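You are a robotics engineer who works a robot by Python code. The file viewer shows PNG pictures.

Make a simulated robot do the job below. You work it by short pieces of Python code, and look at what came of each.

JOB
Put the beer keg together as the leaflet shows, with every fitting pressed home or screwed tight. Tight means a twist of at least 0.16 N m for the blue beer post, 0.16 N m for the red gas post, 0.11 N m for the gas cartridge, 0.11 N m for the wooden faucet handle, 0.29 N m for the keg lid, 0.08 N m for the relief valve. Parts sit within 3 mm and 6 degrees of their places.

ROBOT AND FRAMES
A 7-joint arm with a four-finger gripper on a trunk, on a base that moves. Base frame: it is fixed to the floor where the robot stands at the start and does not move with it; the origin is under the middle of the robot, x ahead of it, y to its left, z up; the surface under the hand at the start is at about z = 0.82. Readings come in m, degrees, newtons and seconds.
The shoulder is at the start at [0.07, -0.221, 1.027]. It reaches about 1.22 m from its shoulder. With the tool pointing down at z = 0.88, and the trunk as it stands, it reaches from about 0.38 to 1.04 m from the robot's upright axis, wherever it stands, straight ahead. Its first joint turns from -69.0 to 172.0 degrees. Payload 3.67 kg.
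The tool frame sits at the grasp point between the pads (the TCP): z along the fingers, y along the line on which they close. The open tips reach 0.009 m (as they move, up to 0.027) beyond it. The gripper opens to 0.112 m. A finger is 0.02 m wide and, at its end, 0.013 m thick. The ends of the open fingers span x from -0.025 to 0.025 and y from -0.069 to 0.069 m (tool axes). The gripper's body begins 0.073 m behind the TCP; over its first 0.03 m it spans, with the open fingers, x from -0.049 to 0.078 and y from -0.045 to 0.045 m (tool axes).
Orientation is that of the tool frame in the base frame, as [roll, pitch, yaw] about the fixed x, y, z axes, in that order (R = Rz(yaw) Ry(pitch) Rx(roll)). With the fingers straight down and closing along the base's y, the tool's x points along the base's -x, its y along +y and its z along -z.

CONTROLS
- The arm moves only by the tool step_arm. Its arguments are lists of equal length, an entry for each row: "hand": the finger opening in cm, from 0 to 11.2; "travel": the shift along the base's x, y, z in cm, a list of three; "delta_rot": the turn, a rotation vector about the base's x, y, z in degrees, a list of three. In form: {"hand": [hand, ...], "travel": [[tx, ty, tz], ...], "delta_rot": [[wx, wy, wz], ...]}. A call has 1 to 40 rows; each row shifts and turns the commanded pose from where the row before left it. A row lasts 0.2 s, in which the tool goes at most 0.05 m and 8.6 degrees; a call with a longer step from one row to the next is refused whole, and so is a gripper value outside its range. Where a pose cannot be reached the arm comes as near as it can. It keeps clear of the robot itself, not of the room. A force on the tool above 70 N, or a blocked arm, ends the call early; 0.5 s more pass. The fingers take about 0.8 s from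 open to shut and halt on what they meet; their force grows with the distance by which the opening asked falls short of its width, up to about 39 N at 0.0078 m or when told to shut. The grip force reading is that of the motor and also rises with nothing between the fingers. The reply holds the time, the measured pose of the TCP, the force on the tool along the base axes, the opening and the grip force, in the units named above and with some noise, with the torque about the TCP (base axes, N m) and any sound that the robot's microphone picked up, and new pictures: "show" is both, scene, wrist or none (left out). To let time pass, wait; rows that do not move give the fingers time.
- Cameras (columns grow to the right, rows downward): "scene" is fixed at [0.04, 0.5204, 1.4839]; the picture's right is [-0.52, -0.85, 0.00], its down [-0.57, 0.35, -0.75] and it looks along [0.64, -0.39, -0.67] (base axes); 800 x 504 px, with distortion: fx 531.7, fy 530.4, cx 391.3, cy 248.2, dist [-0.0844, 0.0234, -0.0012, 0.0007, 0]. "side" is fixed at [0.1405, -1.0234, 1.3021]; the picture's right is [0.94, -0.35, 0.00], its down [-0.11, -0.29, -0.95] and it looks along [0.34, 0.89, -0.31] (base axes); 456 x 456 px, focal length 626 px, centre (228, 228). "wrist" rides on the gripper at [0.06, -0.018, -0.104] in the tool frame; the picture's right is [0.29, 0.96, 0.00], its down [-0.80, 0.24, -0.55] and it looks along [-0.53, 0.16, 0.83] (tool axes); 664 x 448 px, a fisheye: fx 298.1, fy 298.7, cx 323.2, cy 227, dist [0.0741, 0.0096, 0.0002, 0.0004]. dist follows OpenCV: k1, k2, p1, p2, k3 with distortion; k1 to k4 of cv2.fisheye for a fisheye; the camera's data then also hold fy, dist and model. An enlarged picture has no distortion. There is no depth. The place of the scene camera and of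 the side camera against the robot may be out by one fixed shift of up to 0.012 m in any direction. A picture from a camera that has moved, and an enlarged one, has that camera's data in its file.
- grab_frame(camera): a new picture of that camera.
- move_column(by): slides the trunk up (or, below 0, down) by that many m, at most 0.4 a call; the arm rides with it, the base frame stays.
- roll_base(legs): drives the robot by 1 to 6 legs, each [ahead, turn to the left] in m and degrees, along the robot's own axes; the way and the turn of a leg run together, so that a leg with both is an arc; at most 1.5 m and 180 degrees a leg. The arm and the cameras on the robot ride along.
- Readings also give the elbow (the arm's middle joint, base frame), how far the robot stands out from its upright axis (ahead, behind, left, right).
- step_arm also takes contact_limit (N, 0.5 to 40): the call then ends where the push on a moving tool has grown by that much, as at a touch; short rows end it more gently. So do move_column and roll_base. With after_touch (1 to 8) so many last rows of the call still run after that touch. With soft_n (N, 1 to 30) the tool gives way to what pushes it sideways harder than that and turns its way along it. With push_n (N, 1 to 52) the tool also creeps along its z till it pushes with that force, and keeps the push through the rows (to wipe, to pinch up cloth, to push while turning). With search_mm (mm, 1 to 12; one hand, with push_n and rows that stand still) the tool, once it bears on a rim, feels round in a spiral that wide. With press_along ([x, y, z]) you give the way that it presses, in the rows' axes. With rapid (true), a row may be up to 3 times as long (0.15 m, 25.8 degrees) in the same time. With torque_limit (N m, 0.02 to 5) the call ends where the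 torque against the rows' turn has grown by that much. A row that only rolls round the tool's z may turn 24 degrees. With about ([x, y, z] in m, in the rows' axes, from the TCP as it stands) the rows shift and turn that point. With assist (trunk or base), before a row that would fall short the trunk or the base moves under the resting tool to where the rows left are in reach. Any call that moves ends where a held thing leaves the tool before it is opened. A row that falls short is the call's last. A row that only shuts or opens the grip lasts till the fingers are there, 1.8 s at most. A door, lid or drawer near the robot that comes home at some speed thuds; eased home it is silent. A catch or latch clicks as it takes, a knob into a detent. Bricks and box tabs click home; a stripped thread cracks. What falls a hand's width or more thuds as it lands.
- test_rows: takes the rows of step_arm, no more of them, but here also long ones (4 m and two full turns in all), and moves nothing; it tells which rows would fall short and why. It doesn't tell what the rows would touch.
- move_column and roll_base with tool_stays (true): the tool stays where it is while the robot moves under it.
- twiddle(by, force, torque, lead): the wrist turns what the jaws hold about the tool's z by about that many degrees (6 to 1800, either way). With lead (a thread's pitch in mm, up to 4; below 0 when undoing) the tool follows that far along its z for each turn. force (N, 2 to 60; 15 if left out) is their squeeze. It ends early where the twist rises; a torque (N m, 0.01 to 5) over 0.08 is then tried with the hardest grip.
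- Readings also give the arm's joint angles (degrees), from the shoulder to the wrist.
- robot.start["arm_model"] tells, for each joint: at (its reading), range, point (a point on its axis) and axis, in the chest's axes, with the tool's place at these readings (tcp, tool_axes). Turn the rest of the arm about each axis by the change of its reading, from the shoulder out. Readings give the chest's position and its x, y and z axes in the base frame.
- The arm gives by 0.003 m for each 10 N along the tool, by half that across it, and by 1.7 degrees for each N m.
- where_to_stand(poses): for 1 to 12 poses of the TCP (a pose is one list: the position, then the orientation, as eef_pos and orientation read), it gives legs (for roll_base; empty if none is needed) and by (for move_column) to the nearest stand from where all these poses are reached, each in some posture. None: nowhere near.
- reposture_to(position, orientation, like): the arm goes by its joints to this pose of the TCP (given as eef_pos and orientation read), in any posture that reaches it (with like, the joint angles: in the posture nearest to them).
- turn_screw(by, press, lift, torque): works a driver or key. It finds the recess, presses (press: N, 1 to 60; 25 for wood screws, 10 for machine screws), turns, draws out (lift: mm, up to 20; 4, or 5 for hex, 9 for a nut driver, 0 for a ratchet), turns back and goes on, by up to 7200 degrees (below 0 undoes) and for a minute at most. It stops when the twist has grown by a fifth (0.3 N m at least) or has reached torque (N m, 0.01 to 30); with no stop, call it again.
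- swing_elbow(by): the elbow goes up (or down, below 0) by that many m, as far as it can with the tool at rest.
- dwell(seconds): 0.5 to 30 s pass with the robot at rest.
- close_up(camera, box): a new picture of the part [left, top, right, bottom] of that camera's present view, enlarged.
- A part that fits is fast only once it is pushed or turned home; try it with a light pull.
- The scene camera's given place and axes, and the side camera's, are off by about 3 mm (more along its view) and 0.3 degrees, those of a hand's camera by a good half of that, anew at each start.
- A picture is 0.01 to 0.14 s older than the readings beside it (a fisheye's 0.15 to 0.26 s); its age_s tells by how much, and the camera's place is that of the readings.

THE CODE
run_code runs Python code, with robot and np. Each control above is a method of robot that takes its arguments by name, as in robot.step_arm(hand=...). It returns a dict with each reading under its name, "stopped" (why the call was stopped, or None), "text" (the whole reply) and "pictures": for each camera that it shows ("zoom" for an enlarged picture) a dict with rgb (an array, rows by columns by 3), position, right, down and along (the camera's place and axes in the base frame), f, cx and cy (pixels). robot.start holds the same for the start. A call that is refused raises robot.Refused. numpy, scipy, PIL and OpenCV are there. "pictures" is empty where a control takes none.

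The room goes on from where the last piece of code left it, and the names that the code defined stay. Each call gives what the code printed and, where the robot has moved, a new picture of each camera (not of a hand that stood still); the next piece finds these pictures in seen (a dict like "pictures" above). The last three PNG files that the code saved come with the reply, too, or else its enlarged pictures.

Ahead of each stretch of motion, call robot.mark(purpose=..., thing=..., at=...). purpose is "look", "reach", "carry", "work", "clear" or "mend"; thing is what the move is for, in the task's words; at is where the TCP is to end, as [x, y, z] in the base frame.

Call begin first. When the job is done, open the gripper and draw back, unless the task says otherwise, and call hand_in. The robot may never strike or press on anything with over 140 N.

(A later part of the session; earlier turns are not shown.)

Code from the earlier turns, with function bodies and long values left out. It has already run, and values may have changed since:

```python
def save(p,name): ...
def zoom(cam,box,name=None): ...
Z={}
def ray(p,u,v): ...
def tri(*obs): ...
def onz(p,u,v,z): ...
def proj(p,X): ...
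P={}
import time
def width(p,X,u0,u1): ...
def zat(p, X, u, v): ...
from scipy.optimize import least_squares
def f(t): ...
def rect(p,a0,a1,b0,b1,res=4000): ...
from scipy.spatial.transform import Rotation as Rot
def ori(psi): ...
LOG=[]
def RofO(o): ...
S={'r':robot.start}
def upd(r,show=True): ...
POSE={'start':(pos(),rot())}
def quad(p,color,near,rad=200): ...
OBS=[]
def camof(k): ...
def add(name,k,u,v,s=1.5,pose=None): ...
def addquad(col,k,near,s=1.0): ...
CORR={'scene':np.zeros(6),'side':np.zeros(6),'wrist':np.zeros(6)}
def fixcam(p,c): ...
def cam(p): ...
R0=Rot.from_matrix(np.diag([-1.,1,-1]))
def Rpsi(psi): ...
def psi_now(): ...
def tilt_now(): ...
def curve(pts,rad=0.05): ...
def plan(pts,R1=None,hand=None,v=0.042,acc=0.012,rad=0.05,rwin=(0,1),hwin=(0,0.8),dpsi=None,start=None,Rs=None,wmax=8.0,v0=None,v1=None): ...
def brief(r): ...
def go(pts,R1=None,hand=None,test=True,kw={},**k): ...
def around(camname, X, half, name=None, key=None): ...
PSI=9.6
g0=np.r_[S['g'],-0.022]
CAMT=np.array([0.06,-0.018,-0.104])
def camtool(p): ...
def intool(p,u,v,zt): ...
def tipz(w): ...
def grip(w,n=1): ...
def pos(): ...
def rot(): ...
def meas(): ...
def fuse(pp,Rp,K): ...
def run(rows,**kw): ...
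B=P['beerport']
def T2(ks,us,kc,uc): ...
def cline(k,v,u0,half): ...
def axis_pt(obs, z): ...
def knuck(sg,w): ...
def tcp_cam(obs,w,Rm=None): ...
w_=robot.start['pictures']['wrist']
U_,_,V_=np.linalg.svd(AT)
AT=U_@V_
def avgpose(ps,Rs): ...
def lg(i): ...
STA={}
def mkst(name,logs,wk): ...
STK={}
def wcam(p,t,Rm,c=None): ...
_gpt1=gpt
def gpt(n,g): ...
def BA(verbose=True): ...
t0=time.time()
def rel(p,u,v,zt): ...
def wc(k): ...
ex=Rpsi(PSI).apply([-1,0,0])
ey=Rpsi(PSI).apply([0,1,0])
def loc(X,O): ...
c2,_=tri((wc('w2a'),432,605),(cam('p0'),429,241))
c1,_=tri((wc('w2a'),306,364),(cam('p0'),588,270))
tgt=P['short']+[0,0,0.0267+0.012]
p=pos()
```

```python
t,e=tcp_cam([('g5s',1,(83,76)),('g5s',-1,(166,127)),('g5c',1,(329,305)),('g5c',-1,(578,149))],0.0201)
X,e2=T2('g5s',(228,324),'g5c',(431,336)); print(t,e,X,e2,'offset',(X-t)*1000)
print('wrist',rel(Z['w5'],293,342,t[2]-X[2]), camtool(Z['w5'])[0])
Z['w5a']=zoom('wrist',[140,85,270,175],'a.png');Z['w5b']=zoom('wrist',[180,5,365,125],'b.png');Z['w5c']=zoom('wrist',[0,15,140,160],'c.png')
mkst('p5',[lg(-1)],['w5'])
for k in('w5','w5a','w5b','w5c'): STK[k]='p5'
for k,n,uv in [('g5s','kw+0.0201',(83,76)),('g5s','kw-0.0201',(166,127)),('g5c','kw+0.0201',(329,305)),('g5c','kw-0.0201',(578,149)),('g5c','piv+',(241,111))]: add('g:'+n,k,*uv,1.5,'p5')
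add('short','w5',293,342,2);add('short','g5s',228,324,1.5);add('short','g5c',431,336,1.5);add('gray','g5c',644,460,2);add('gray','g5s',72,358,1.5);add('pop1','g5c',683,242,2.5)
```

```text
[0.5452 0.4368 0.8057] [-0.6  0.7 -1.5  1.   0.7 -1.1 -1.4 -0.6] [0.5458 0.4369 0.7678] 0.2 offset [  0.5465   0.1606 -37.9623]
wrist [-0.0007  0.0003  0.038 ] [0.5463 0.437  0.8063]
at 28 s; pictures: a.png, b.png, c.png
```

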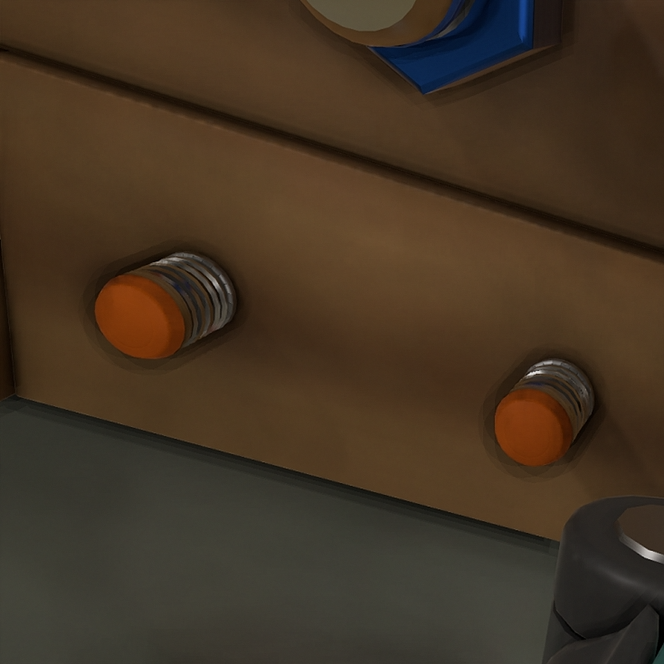

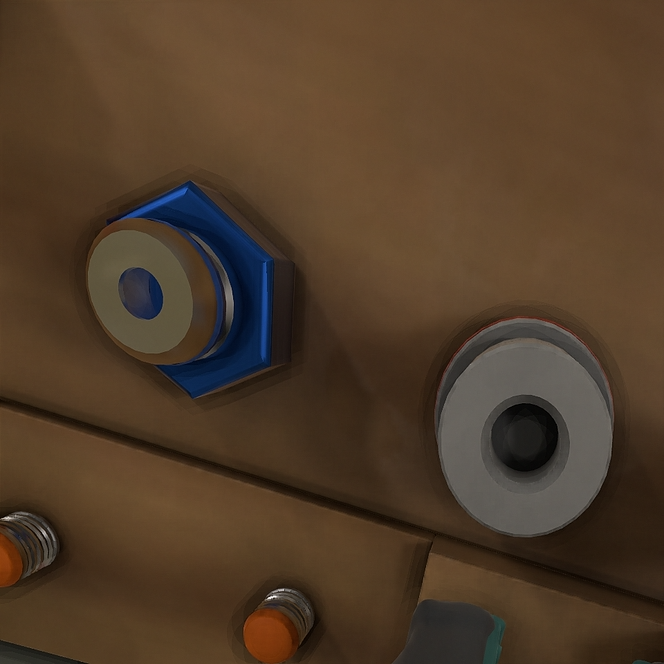

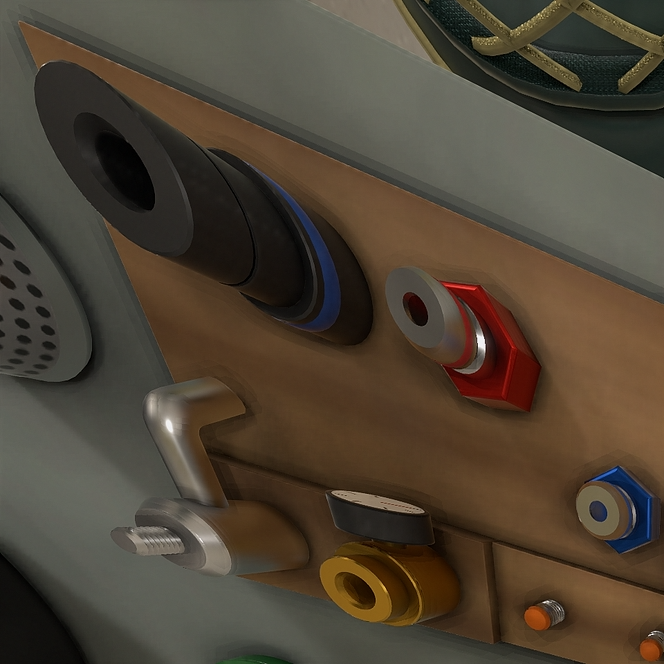

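```python
for n,k,u,v,s in [('pop2','w5a',133,318,3),('pop1','w5a',531,431,3),('blue','w5b',141,292,2),('gray','w5b',525,439,2),('red','w5c',415,309,2),('black','w5c',113,160,3),('fau','w5c',123,540,2),('reg','w5c',355,590,2)]: add(n,k,u,v,s)
BA()
S['p']=t.copy()
go([X+[0,0.0001,0.0205]],Rpsi(PSI),None,acc=0.005)
r=grip(0.6)
assert 0.007<r['opening']<0.012
G=P['gasport']
robot.mark(purpose='carry',thing='short gas tube',at=list(G+[0,0,0.028]))
p=pos()
r=go([p+[0,0,0.10],[0.64,0.20,1.035],np.r_[G[:2],1.035],np.r_[G[:2],1.002]],Rpsi(PSI),None,rad=[0.06,0.08,0.025],acc=0.009)
around('side',G+[0,0,0.03],0.055,'a.png','h3s');around('scene',G+[0,0,0.035],0.07,'b.png','h3c');
```

```text
basket [0.5386 0.1418 0.8486] [1.1 1.1 1.2]
beerport [ 0.7147 -0.0803  0.9334] [0.5 0.3 0.5]
black [0.4914 0.2518 0.7721] [0.7 0.7 0.8]
blue [0.509  0.3602 0.7656] [0.6 0.5 1. ]
boardcorner [0.4767 0.1869 0.7245] [1.  0.9 1.1]
cap [0.693  0.2057 0.7422] [1.9 1.5 2.3]
cart [0.6733 0.5169 0.8094] [2.3 1.2 2.7]
fau [0.5809 0.232  0.7801] [0.6 0.5 0.6]
gasport [0.687  0.0815 0.9329] [0.5 0.5 0.5]
gray [0.5014 0.4152 0.7722] [0.6 0.5 0.7]
handle [0.4921 0.4674 0.7904] [0.8 0.8 1.7]
lidboss [0.9203 0.053  0.7551] [0.9 0.7 1.1]
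long [0.5379 0.4867 0.9176] [0.6 0.5 0.7]
pop1 [0.5546 0.3882 0.7488] [0.8 0.5 1.2]
pop2 [0.5626 0.3389 0.7492] [0.8 0.7 1.4]
red [0.4858 0.3064 0.7655] [0.6 0.6 0.9]
reg [0.5716 0.2876 0.7707] [0.7 0.5 0.8]
short [0.5462 0.4372 0.7679] [0.6 0.5 0.7]
sleeve [ 0.5513 -0.1078  0.8106] [1.1 1.2 1.3]
yellow [0.6235 0.508  0.7488] [1.5 1.1 2. ]
scene [ 5.1 -0.8 -1.5] [-0.18 -0.23 -0.27]
side [ -0.9  -3.  -10.2] [-0.03 -0.04 -0.05]
wrist [-0.6 -1.6 -0.5] [ 0.02  0.03 -0.1 ]
g [ 0.0256  0.0282 -0.0781  0.0256  0.0692 -0.0404  0.019   0.0417 -0.1295 -0.0877  0.025   0.0048 -0.022 ] cost 57.853792457401966 423
p1 [ 0.7324 -0.0463  1.0495] [-0.9 -0.7  0.1] [-0.08  0.05 -0.01]
p2 [0.5386 0.4881 0.9639] [0.5 0.2 0. ] [ 0.01 -0.1   0.26]
p3 [ 0.7153 -0.0783  1.1601] [ 0.4 -0.5 -0.1] [-0.07  0.02 -0.  ]
p4 [ 0.7134 -0.0811  0.9622] [0.1 0.1 0.2] [ 0.02 -0.01 -0.01]
p5 [0.5456 0.4367 0.8064] [-0.2  0.  -0.2] [ 0.    0.03 -0.05]
start [ 0.6453 -0.3498  1.0489] [-0.1  0.8 -0.2] [ 0.05 -0.01 -0.01]
[('g:piv-', 'g0', [-0.2, -4.1]), ('g:kn+', 'g0', [-3.8, 3.0]), ('g:kn-', 'g2c', [1.4, 5.9]), ('g:pad-o', 'g2s', [-0.2, -4.1]), ('handle', 'p0', [-4.3, -1.2])]
t 28.7 pos [0.5474 0.4371 0.7896] psi 9.6 tilt [0.02 0.03] F [0.7, -0.2, -0.4] T [-0.02, 0.02, 0.02] open 0.0201 grip 0.1 J [121.5, 1.1, 50.3, 96.3, -55.4, -53.5, 87.3]  
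   > joints allow a turn about the tool's z of: [110.0, -270.0]
   est [0.5462 0.4371 0.7886] innov mm [1.6 0.1 1.3] deg [ 0.12 -0.08 -0.1 ]
   rows 3 err mm [0.4 0.  0.3]
t 29.6 pos [0.5476 0.437  0.7893] psi 9.6 tilt [0.04 0.05] F [-0.6, -0.1, -0.4] T [0.02, 0.01, 0.01] open 0.0092 grip 19.7 J [121.5, 1.1, 50.2, 96.3, -55.3, -53.5, 87.2]  
   > mean force: [-0.22, 0.24, 0.24]
   > joints allow a turn about the tool's z of: [110.0, -270.0]
   est [0.5465 0.437  0.7888] innov mm [ 1.4 -0.1  0.7] deg [ 0.09 -0.06 -0.07]
t 33.9 pos [0.6861 0.0819 1.0032] psi 9.6 tilt [-0.08 -0.06] F [0.2, 1.2, -0.5] T [0.0, -0.02, 0.02] open 0.0088 grip 17.4 J [142.8, 42.2, 45.2, 112.0, -56.6, -74.9, 65.3]  
   > joints allow a turn about the tool's z of: [170.0, -250.0]
   est [0.6866 0.0817 1.0025] innov mm [-0.9  0.4  1.2] deg [-0.13  0.18 -0.1 ]
   rows 17 err mm [-0.4  0.2  0.5]
at 34 s; pictures: scene, wrist, side, a.png, b.png
```

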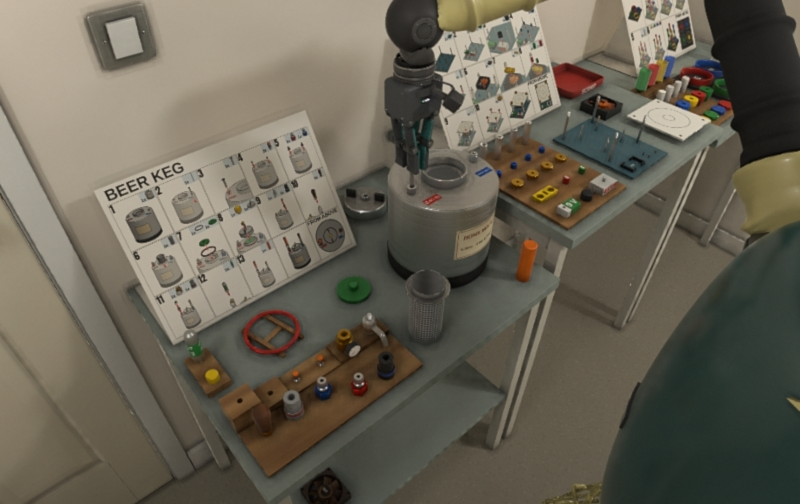

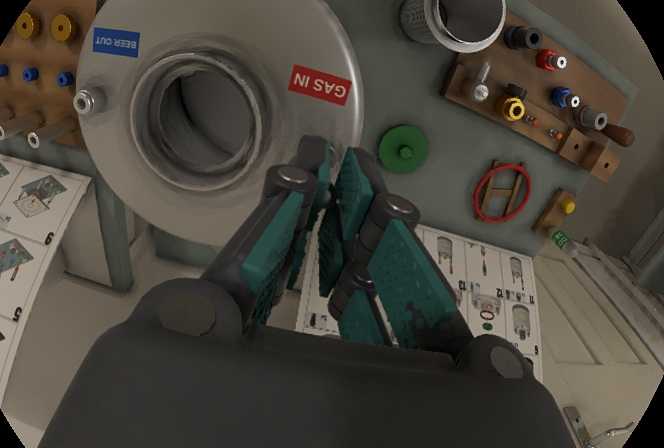

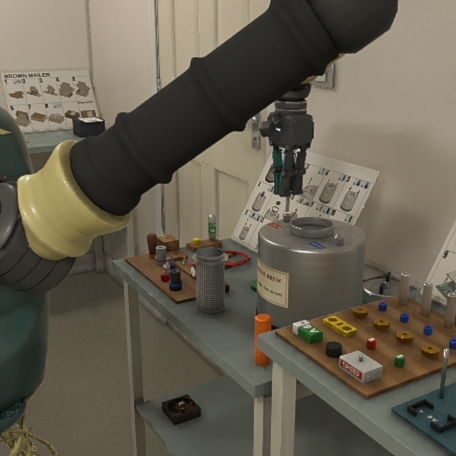

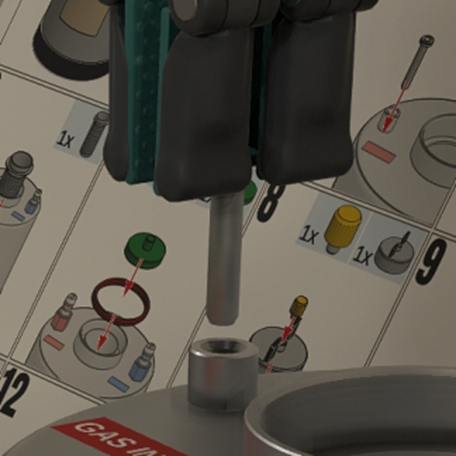

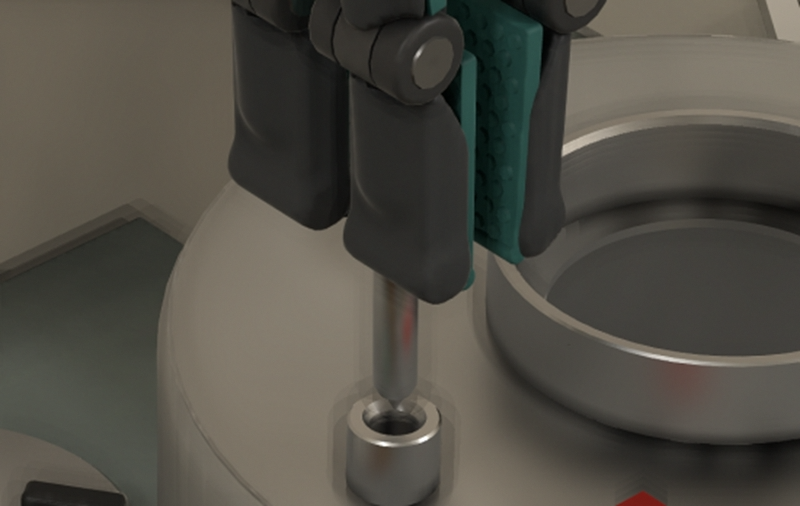

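```python
tip,e1=T2('h3s',(223,321),'h3c',(395,391)); port,e2=T2('h3s',(223,347),'h3c',(393.5,416))
print(tip,e1,port,e2,(tip-port)*1000)
Z['w6n']=zoom('wrist',[115,40,280,200],'a.png');Z['w6c']=zoom('wrist',[365,110,545,235],'b.png');Z['w6r']=zoom('wrist',[275,50,365,120]);Z['w6b']=zoom('wrist',[65,15,155,125])
mkst('p6',[lg(-1)],['w6n'])
for k in('w6n','w6c','w6r','w6b'): STK[k]='p6'
add('g:kw+0.0088','h3c',432,64,1.5,'p6');add('gasport','h3s',223,347,1.5);add('gasport','h3c',393.5,416,1.5)
p=pos(); d=port-tip
go([p+[d[0],d[1],-0.005],np.r_[p[:2]+d[:2],0.9603]],None,None,rad=0.002,v=0.02,acc=0.004,kw=dict(contact_limit=5))
```

```text
[0.6867 0.0819 0.9394] 0.39 [0.6871 0.0816 0.9332] 0.03 [-0.3699  0.2499  6.2377]
t 36.0 pos [0.6867 0.082  0.9608] psi 9.5 tilt [-0.11 -0.08] F [-1.8, 0.1, 1.1] T [0.01, 0.05, -0.01] open 0.0088 grip 17.9 J [140.6, 42.3, 43.6, 113.7, -59.2, -71.4, 66.4]  
   > joints allow a turn about the tool's z of: [170.0, -240.0]
   est [0.6869 0.0816 0.9604] innov mm [-0.3  0.6  0.5] deg [-0.07  0.1  -0.05]
   rows 6 err mm [-0.1  0.1  0.1]
at 36 s; pictures: scene, wrist, side, a.png, b.png
```

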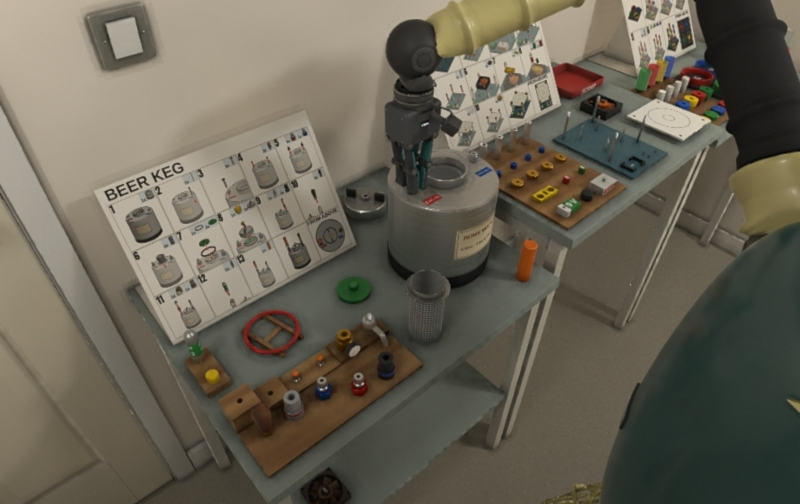

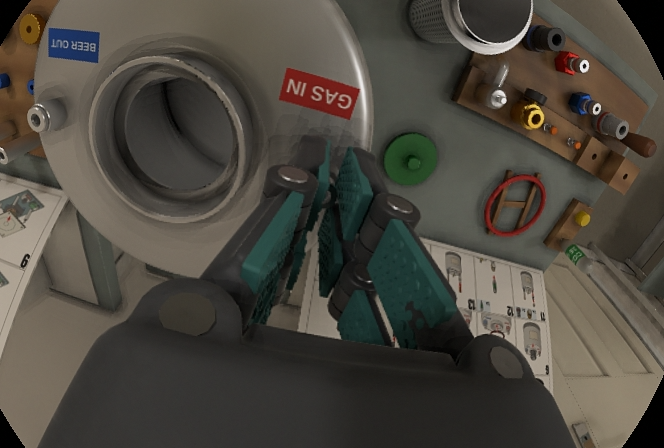

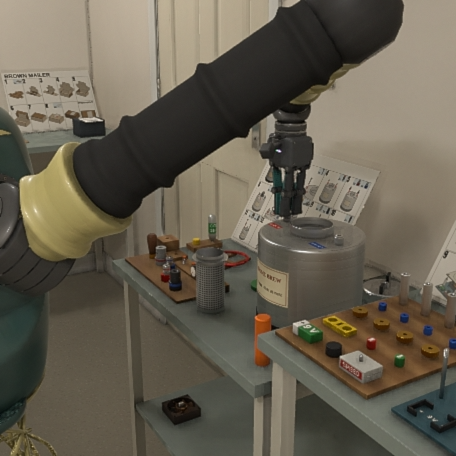

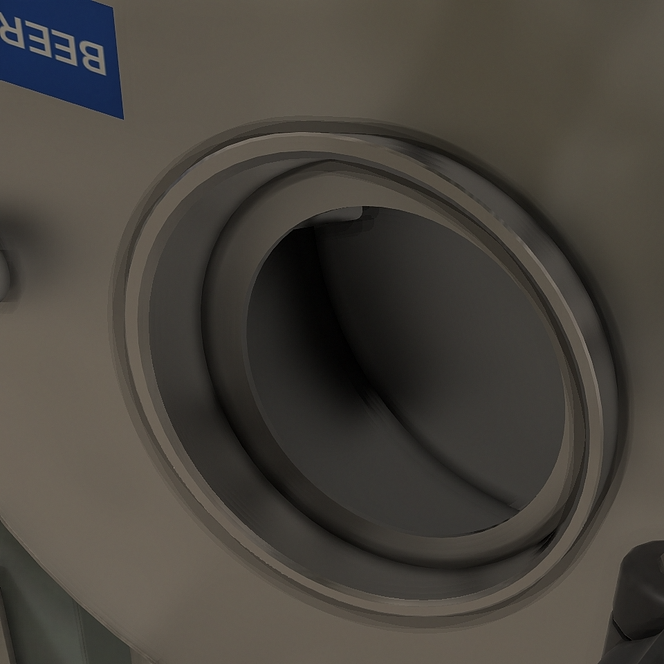

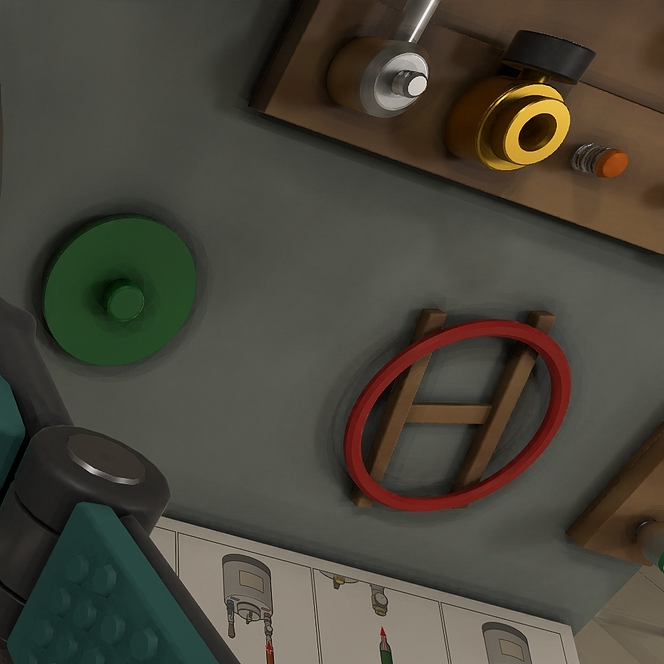

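```python
addquad('r','w6r',(330,330))
for n,k,u,v,s in [('cap','w6c',126,303,2),('fau','w6c',417,87,1.5),('reg','w6c',537,132,1.5),('pop2','w6c',614,164,2)]: add(n,k,u,v,s)
robot.mark(purpose='clear',thing='short gas tube',at=list(pos()+[0,0,0.04]))
grip(2.0)
OFF=0.0148*ex
tgt=P['pop2']+OFF+[0,0,0.0267+0.008]
robot.mark(purpose='reach',thing='poppet',at=list(P['pop2']+OFF+[0,0,0.016]))
p=pos()
r=go([p+[0,0,0.04],[0.64,0.20,0.99],np.r_[tgt[:2],0.87],tgt],Rpsi(PSI),None,rad=[0.025,0.08,0.05])
Z['w7']=zoom('wrist',[280,105,380,205],'a.png')
around('scene',P['pop2']+[0,0,0.025],0.07,'b.png','g7c');around('side',P['pop2']+[0,0,0.03],0.055,'c.png','g7s');
```

```text
r w6r [0.6518 0.0633 0.918 ] [[147.3, 175.2], [565.3, 318.3], [503.3, 513.3], [103.8, 384.2]]
t 36.6 pos [0.6886 0.0819 0.9603] psi 9.5 tilt [-0.15 -0.09] F [0.0, -0.4, -0.4] T [0.01, 0.01, 0.0] open 0.0199 grip 0.1 J [140.5, 42.3, 43.6, 113.5, -59.1, -71.4, 66.3]  
   > mean force: [-1.38, 0.78, 0.32]
   > joints allow a turn about the tool's z of: [170.0, -240.0]
   est [0.6873 0.0817 0.9604] innov mm [ 1.7  0.3 -0.1] deg [-0.07  0.17 -0.04]
t 40.2 pos [0.5763 0.3426 0.7838] psi 9.5 tilt [-0.01  0.04] F [0.0, -1.1, 0.2] T [-0.02, 0.04, -0.01] open 0.0199 grip 0.0 J [122.9, 10.9, 47.6, 105.6, -61.1, -51.9, 87.4]  
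   > joints allow a turn about the tool's z of: [120.0, -260.0]
   est [0.5768 0.3419 0.7839] innov mm [-0.9  1.3 -0.1] deg [ 0.1   0.02 -0.2 ]
   rows 13 err mm [-0.4  0.6 -0. ]
at 40 s; pictures: scene, wrist, side, a.png, b.png, c.png
```

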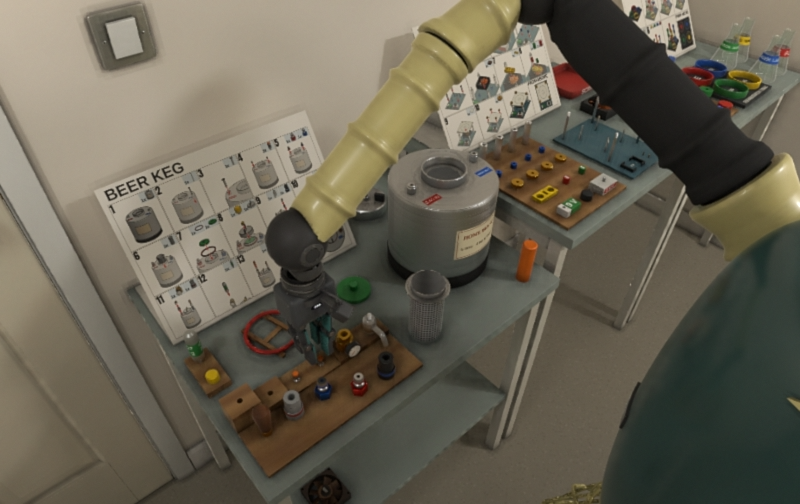

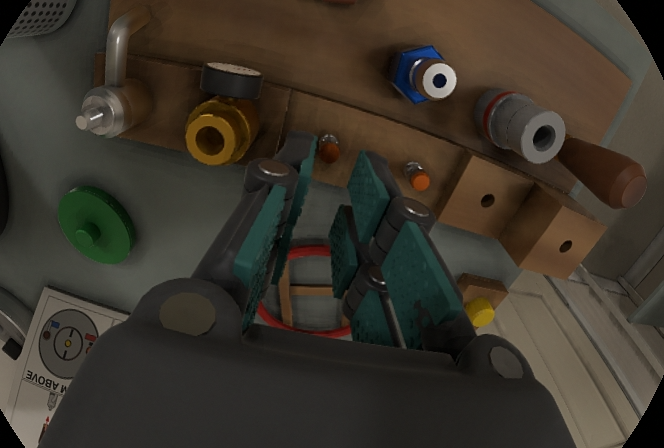

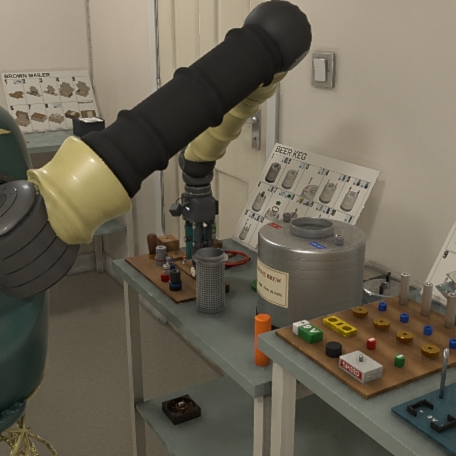

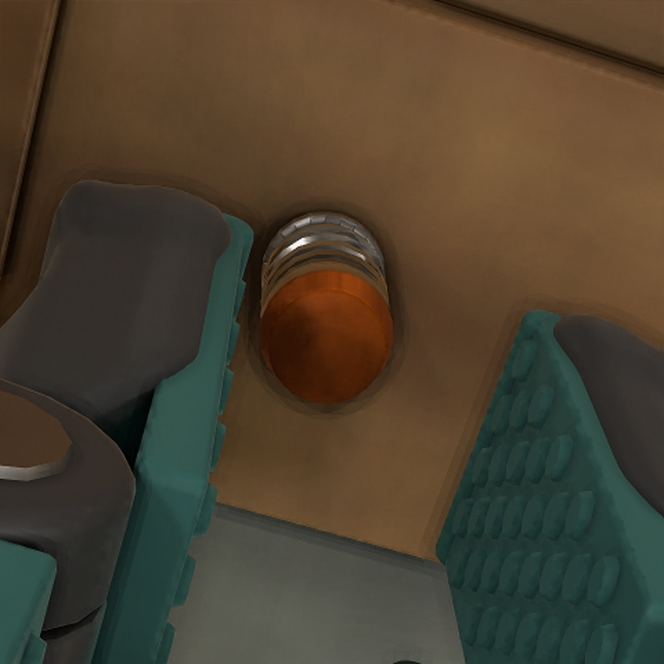

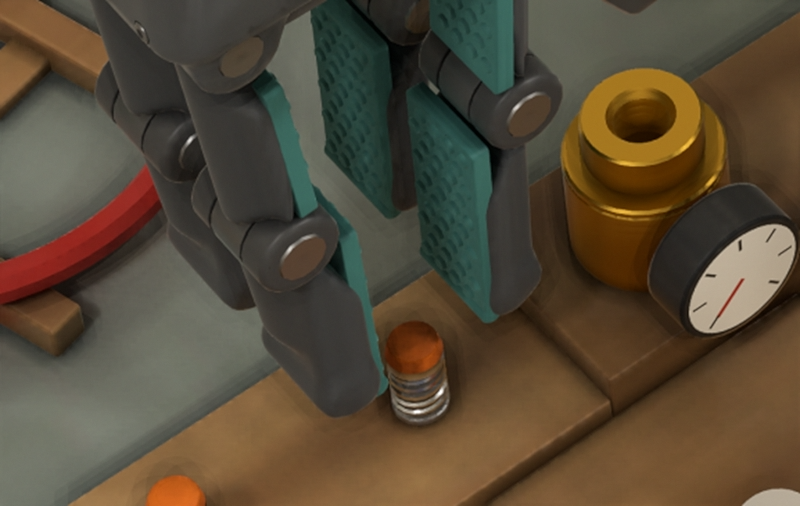

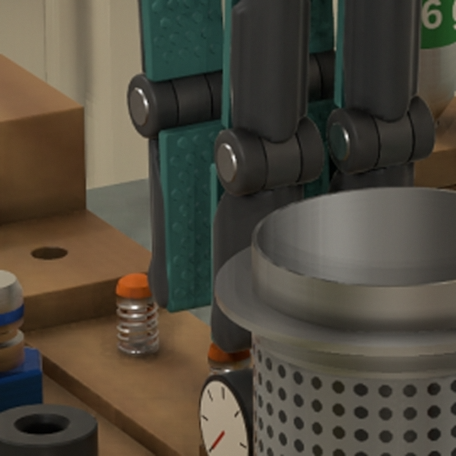

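```python
t,e=tcp_cam([('g7s',1,(138,106)),('g7s',-1,(226,162)),('g7c',1,(303,257)),('g7c',-1,(530,116))],0.0199)
print(t,e,'pop2',P['pop2'],'wrist',rel(Z['w7'],327,349,t[2]-P['pop2'][2]),'fixed',rot().inv().apply(P['pop2']-t))
Z['w7f']=zoom('wrist',[60,0,170,150],'a.png');Z['w7g']=zoom('wrist',[170,50,285,175],'b.png');Z['w7y']=zoom('wrist',[450,270,520,340]);Z['w7b']=zoom('wrist',[380,35,470,205],'c.png');Z['w7h']=zoom('wrist',[470,80,660,220])
mkst('p7',[lg(-1)],['w7'])
for k in('w7','w7f','w7g','w7y','w7b','w7h'): STK[k]='p7'
for k,n,uv in [('g7s','kw+0.0199',(138,106)),('g7s','kw-0.0199',(226,162)),('g7c','kw+0.0199',(303,257)),('g7c','kw-0.0199',(530,116))]: add('g:'+n,k,*uv,1.5,'p7')
add('pop2','w7',327,349,3);add('pop2','g7c',413,340,2.5);add('reg','g7c',640,115,1.5);add('pop1','g7s',134,279,2)
```

```text
[0.5767 0.3421 0.7821] [-0.1  0.5 -0.9  0.3  0.7  0.1 -1.1 -0.9] pop2 [0.5626 0.3389 0.7492] wrist [ 0.0149 -0.0018  0.0329] fixed [ 0.0144 -0.0009  0.0329]
at 40 s; pictures: a.png, b.png, c.png
```

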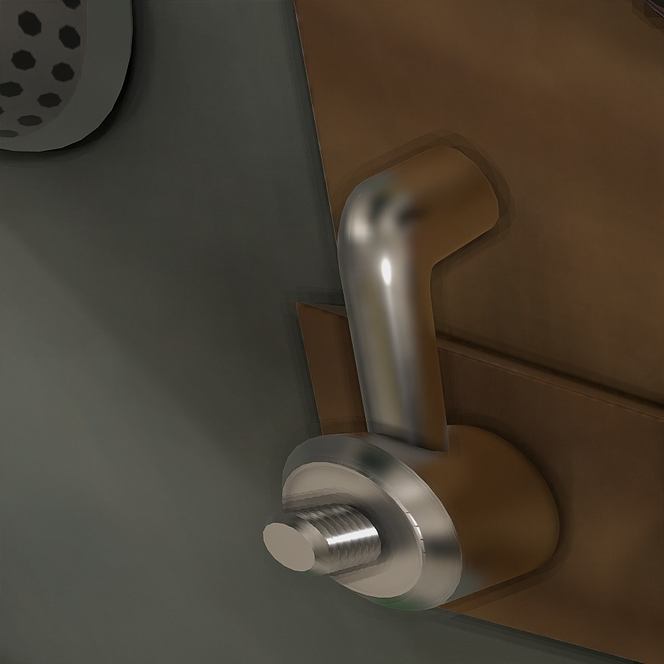

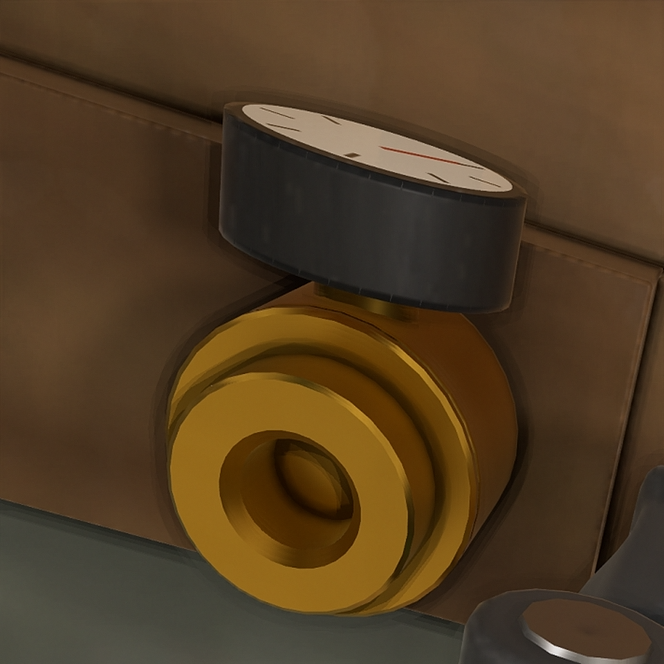

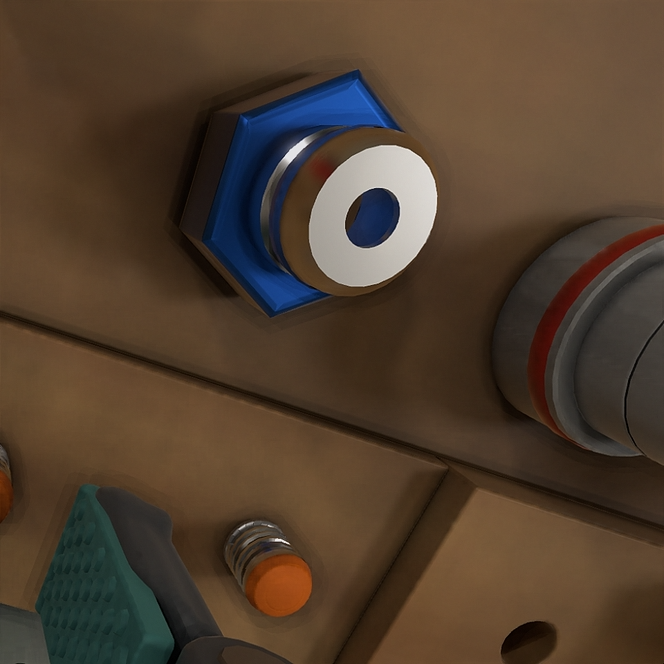

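```python
for n,k,u,v,s in [('fau','w7f',288.5,546.5,2),('reg','w7g',289,499,2),('blue','w7b',372,217,2),('pop1','w7b',281,588,2.5)]: add(n,k,u,v,s)
S['p']=t.copy()
go([t+rot().apply([0.0001,-0.0014,0.017])],Rpsi(PSI),None,acc=0.005)
r=grip(0.7)
assert 0.0075<r['opening']<0.012
B=P['beerport']
robot.mark(purpose='carry',thing='poppet',at=list(B+OFF+[0,0,0.04]))
p=pos(); q=B+OFF
r=go([p+[0,0,0.10],[0.66,0.19,1.02],np.r_[q[:2],1.02],np.r_[q[:2],0.986]],Rpsi(PSI),None,rad=[0.07,0.08,0.025],acc=0.009)
around('side',B+[0,0,0.02],0.04,'a.png','h8s');around('scene',B+[0,0,0.022],0.05,'b.png','h8c');Z['w8']=zoom('wrist',[290,100,370,180],'c.png')
```

```text
t 41.1 pos [0.5784 0.3395 0.766 ] psi 9.5 tilt [-0.03  0.02] F [-0.1, 0.4, 0.4] T [-0.02, -0.04, -0.02] open 0.0199 grip 0.0 J [122.0, 10.2, 46.5, 105.6, -61.9, -50.3, 87.9]  
   > joints allow a turn about the tool's z of: [120.0, -260.0]
   est [0.5772 0.3404 0.7653] innov mm [ 1.6 -1.2  0.9] deg [ 0.08  0.12 -0.2 ]
   rows 3 err mm [ 0.4 -0.3  0.2]
t 41.7 pos [0.5786 0.3394 0.7661] psi 9.7 tilt [0.   0.02] F [-0.4, -0.2, 0.3] T [-0.01, 0.0, 0.03] open 0.0106 grip 13.6 J [121.7, 10.4, 46.8, 105.6, -62.2, -50.6, 87.6]  
   > mean force: [-0.17, 0.28, 0.43]
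   > joints allow a turn about the tool's z of: [120.0, -260.0]
   est [0.5775 0.3401 0.7655] innov mm [ 1.4 -1.   0.8] deg [-0.   -0.13  0.45]
t 46.1 pos [ 0.7293 -0.0784  0.9866] psi 9.8 tilt [0.04 0.01] F [-0.1, 0.5, -0.2] T [0.0, 0.0, -0.02] open 0.0106 grip 13.6 J [149.2, 59.5, 38.0, 114.0, -65.0, -82.4, 54.7]  
   > joints allow a turn about the tool's z of: [200.0, -230.0]
   est [ 0.7293 -0.0781  0.9863] innov mm [ 0.  -0.5  0.6] deg [ 0.02 -0.1   0.4 ]
   rows 19 err mm [ 0.  -0.2  0.3]
at 46 s; pictures: scene, wrist, side, a.png, b.png, c.png
```

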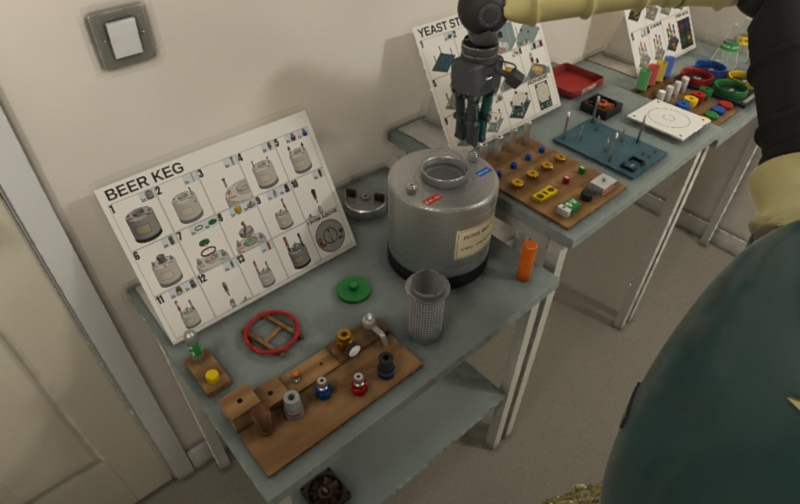

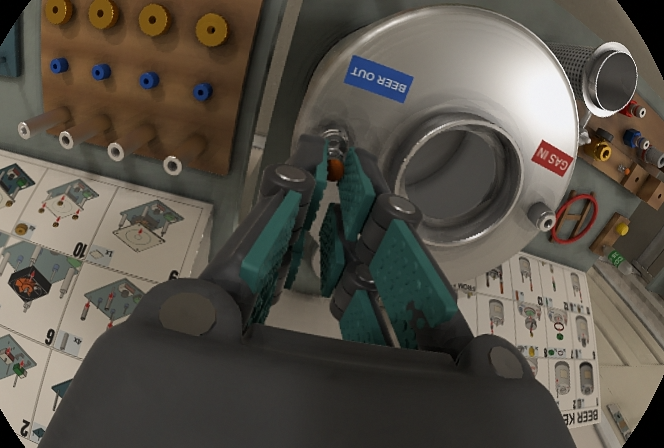

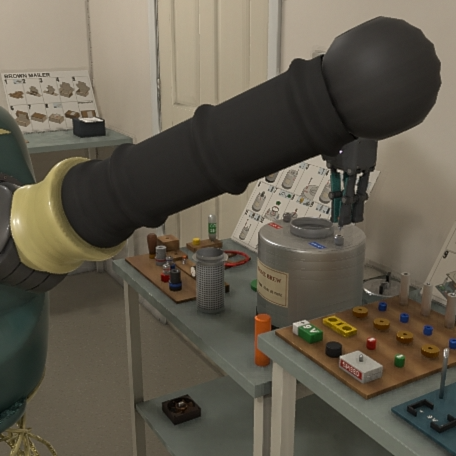

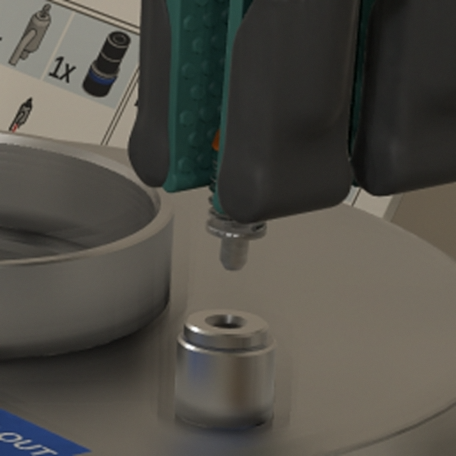

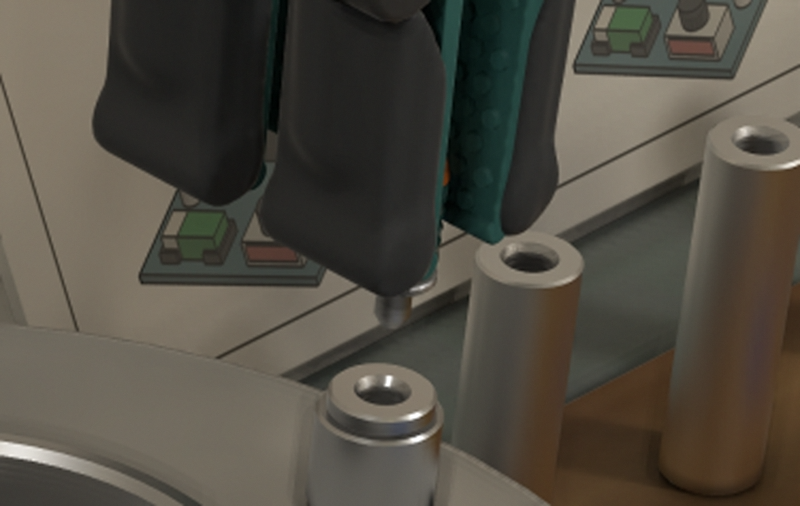

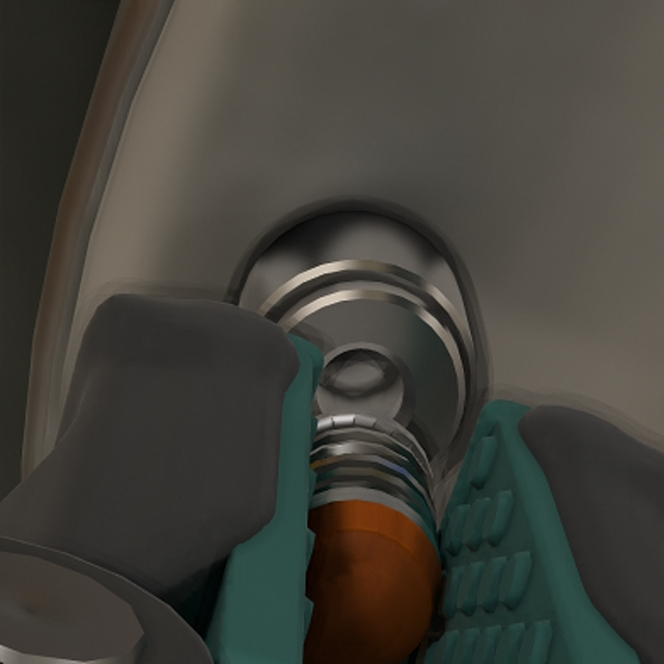

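```python
tip,e1=T2('h8s',(233.5,266),'h8c',(392,320)); hole,e2=T2('h8s',(226,321),'h8c',(383,389))
zb=zat(cam('h8s'),tip,236,232)
print(tip,e1,hole,e2,(tip-hole)*1000,'foot over flange',zb-hole[2])
p=pos(); d=hole-tip; dz=zb-hole[2]
go([p+[d[0],d[1],-0.005],p+[d[0],d[1],-dz-0.0003]],None,None,rad=0.002,v=0.005,acc=0.003,kw=dict(contact_limit=3))
around('side',B+[0,0,0.012],0.03,'a.png','h9s');around('scene',B+[0,0,0.012],0.04,'b.png','h9c');
```

```text
[ 0.715  -0.0808  0.9465] 0.15 [ 0.7145 -0.0803  0.9363] 0.1 [ 0.5001 -0.5223 10.1319] foot over flange 0.01646696272918069
t 47.3 pos [ 0.7285 -0.0765  0.9703] psi 9.8 tilt [0.06 0.01] F [0.5, 0.7, 2.1] T [0.01, 0.0, 0.01] open 0.0106 grip 13.5 J [148.4, 59.5, 37.1, 114.7, -65.9, -80.8, 55.1]  
   > joints allow a turn about the tool's z of: [200.0, -230.0]
   est [ 0.7287 -0.0773  0.9697] innov mm [-0.3  1.1  0.8] deg [ 0.01 -0.05  0.22]
   rows 5 err mm [-0.1  0.3  0.2]
at 47 s; pictures: scene, wrist, side, a.png, b.png
```

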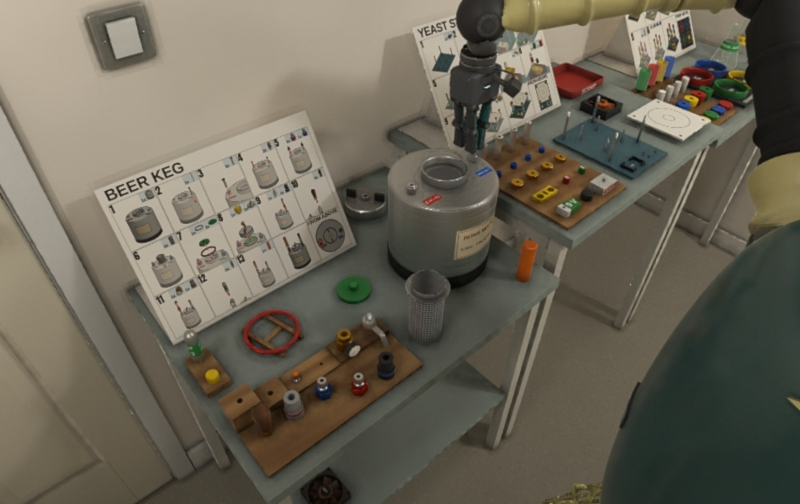

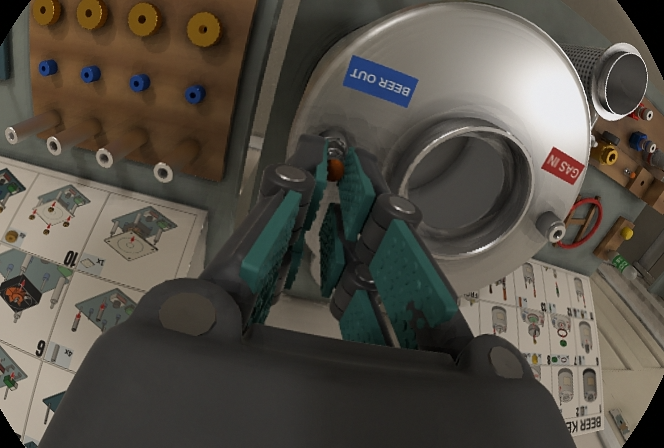

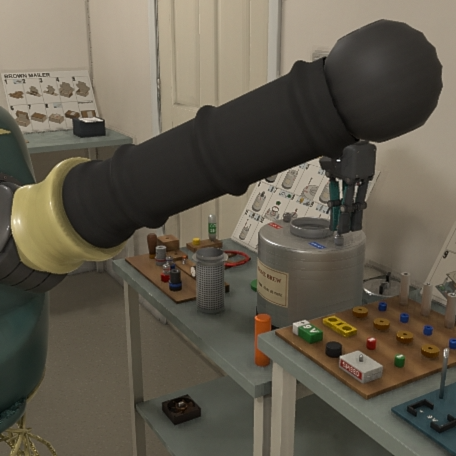

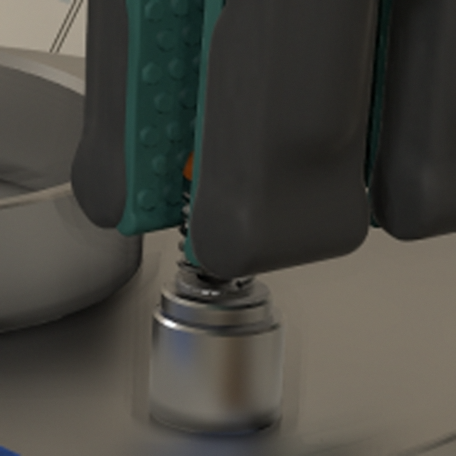

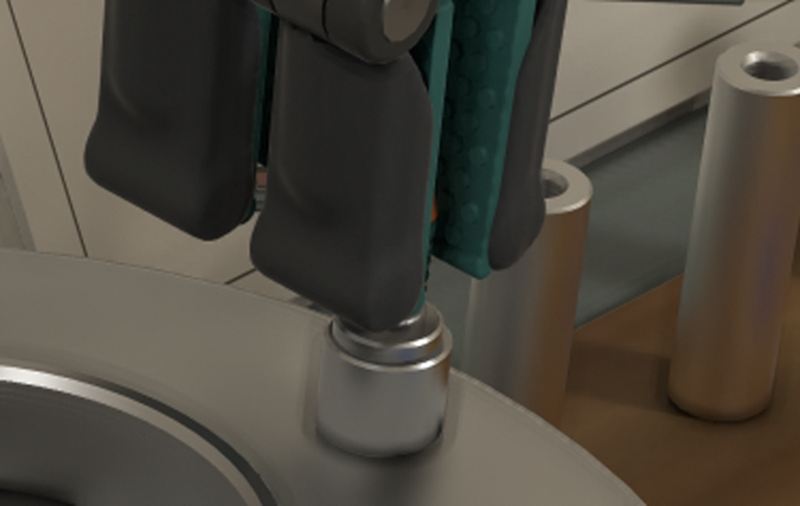

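```python
BA(False)
print(P['pop1'],P['pop2'],P['blue'],P['red'])
robot.mark(purpose='clear',thing='poppet',at=list(pos()+[0,0,0.04]))
grip(2.0)
tgt=P['pop1']+OFF+[0,0,0.0267+0.008]
robot.mark(purpose='reach',thing='second poppet',at=list(P['pop1']+OFF+[0,0,0.016]))
p=pos()
r=go([p+[0,0,0.05],[0.65,0.17,1.01],np.r_[tgt[:2],0.87],tgt],Rpsi(PSI),None,rad=[0.025,0.08,0.05])
Z['w10']=zoom('wrist',[280,105,380,205],'a.png')
around('scene',P['pop1']+[0,0,0.025],0.07,'b.png','g10c');around('side',P['pop1']+[0,0,0.03],0.055,'c.png','g10s');
```

```text
scene [ 5.6 -1.1 -1.6] [-0.2  -0.26 -0.27]
side [ -0.9  -3.3 -10.1] [-0.04 -0.04 -0.04]
wrist [-0.6 -1.4 -0.5] [ 0.04  0.06 -0.11]
g [ 0.0256  0.0281 -0.0782  0.0256  0.0692 -0.0403  0.019   0.0417 -0.1294 -0.0877  0.025   0.0048 -0.022 ] cost 74.94018091033604 481
p1 [ 0.7324 -0.0462  1.0496] [-0.9 -0.6  0.2] [-0.06  0.05 -0.02]
p2 [0.5385 0.488  0.964 ] [0.4 0.1 0.1] [ 0.01 -0.09  0.27]
p3 [ 0.7153 -0.0782  1.1602] [ 0.4 -0.5 -0. ] [-0.07  0.01 -0.  ]
p4 [ 0.7134 -0.0811  0.9623] [0.1 0.2 0.3] [ 0.02 -0.01 -0.02]
p5 [0.5455 0.4366 0.8064] [-0.3 -0.1 -0.1] [-0.01  0.04 -0.06]
p6 [0.6865 0.0818 1.0021] [-0.  -0.5 -0.6] [-0.04  0.03  0.02]
p7 [0.5772 0.3425 0.7825] [ 0.3  0.5 -0.1] [ 0.05 -0.01  0.01]
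start [ 0.6453 -0.3497  1.0489] [-0.1  0.9 -0.2] [ 0.04 -0.02 -0.01]
[('g:piv-', 'g0', [-0.2, -4.3]), ('g:kn+', 'g0', [-3.8, 3.3]), ('g:kn-', 'g2c', [1.4, 6.0]), ('g:pad-o', 'g2s', [-0.2, -4.3]), ('handle', 'p0', [-4.2, -1.1]), ('pop1', 'w7b', [3.9, 3.0])]
[0.5544 0.3881 0.7491] [0.563  0.3386 0.7491] [0.5089 0.36   0.7654] [0.4857 0.3063 0.7656]
t 47.9 pos [ 0.7286 -0.0775  0.9682] psi 9.9 tilt [0.07 0.01] F [-0.3, -0.8, -0.8] T [0.01, 0.01, 0.01] open 0.0196 grip 0.2 J [148.4, 59.6, 37.1, 114.7, -65.9, -80.8, 55.1]  
   > mean force: [-0.34, -0.28, 0.48]
   > joints allow a turn about the tool's z of: [200.0, -230.0]
   est [ 0.7287 -0.0774  0.9693] innov mm [-0.1 -0.2 -1.5] deg [ 0.01 -0.04  0.16]
t 52.1 pos [0.569  0.3895 0.7844] psi 9.6 tilt [0.08 0.06] F [-0.1, 0.2, -0.5] T [-0.03, 0.02, -0.02] open 0.0196 grip 0.1 J [121.3, 6.5, 49.5, 100.6, -59.4, -53.3, 87.6]  
   > joints allow a turn about the tool's z of: [120.0, -260.0]
   est [0.569  0.3901 0.7841] innov mm [ 0.  -1.1  0.6] deg [ 0.13 -0.18 -0.1 ]
   rows 19 err mm [ 0.  -0.5  0.3]
at 52 s; pictures: scene, wrist, side, a.png, b.png, c.png
```

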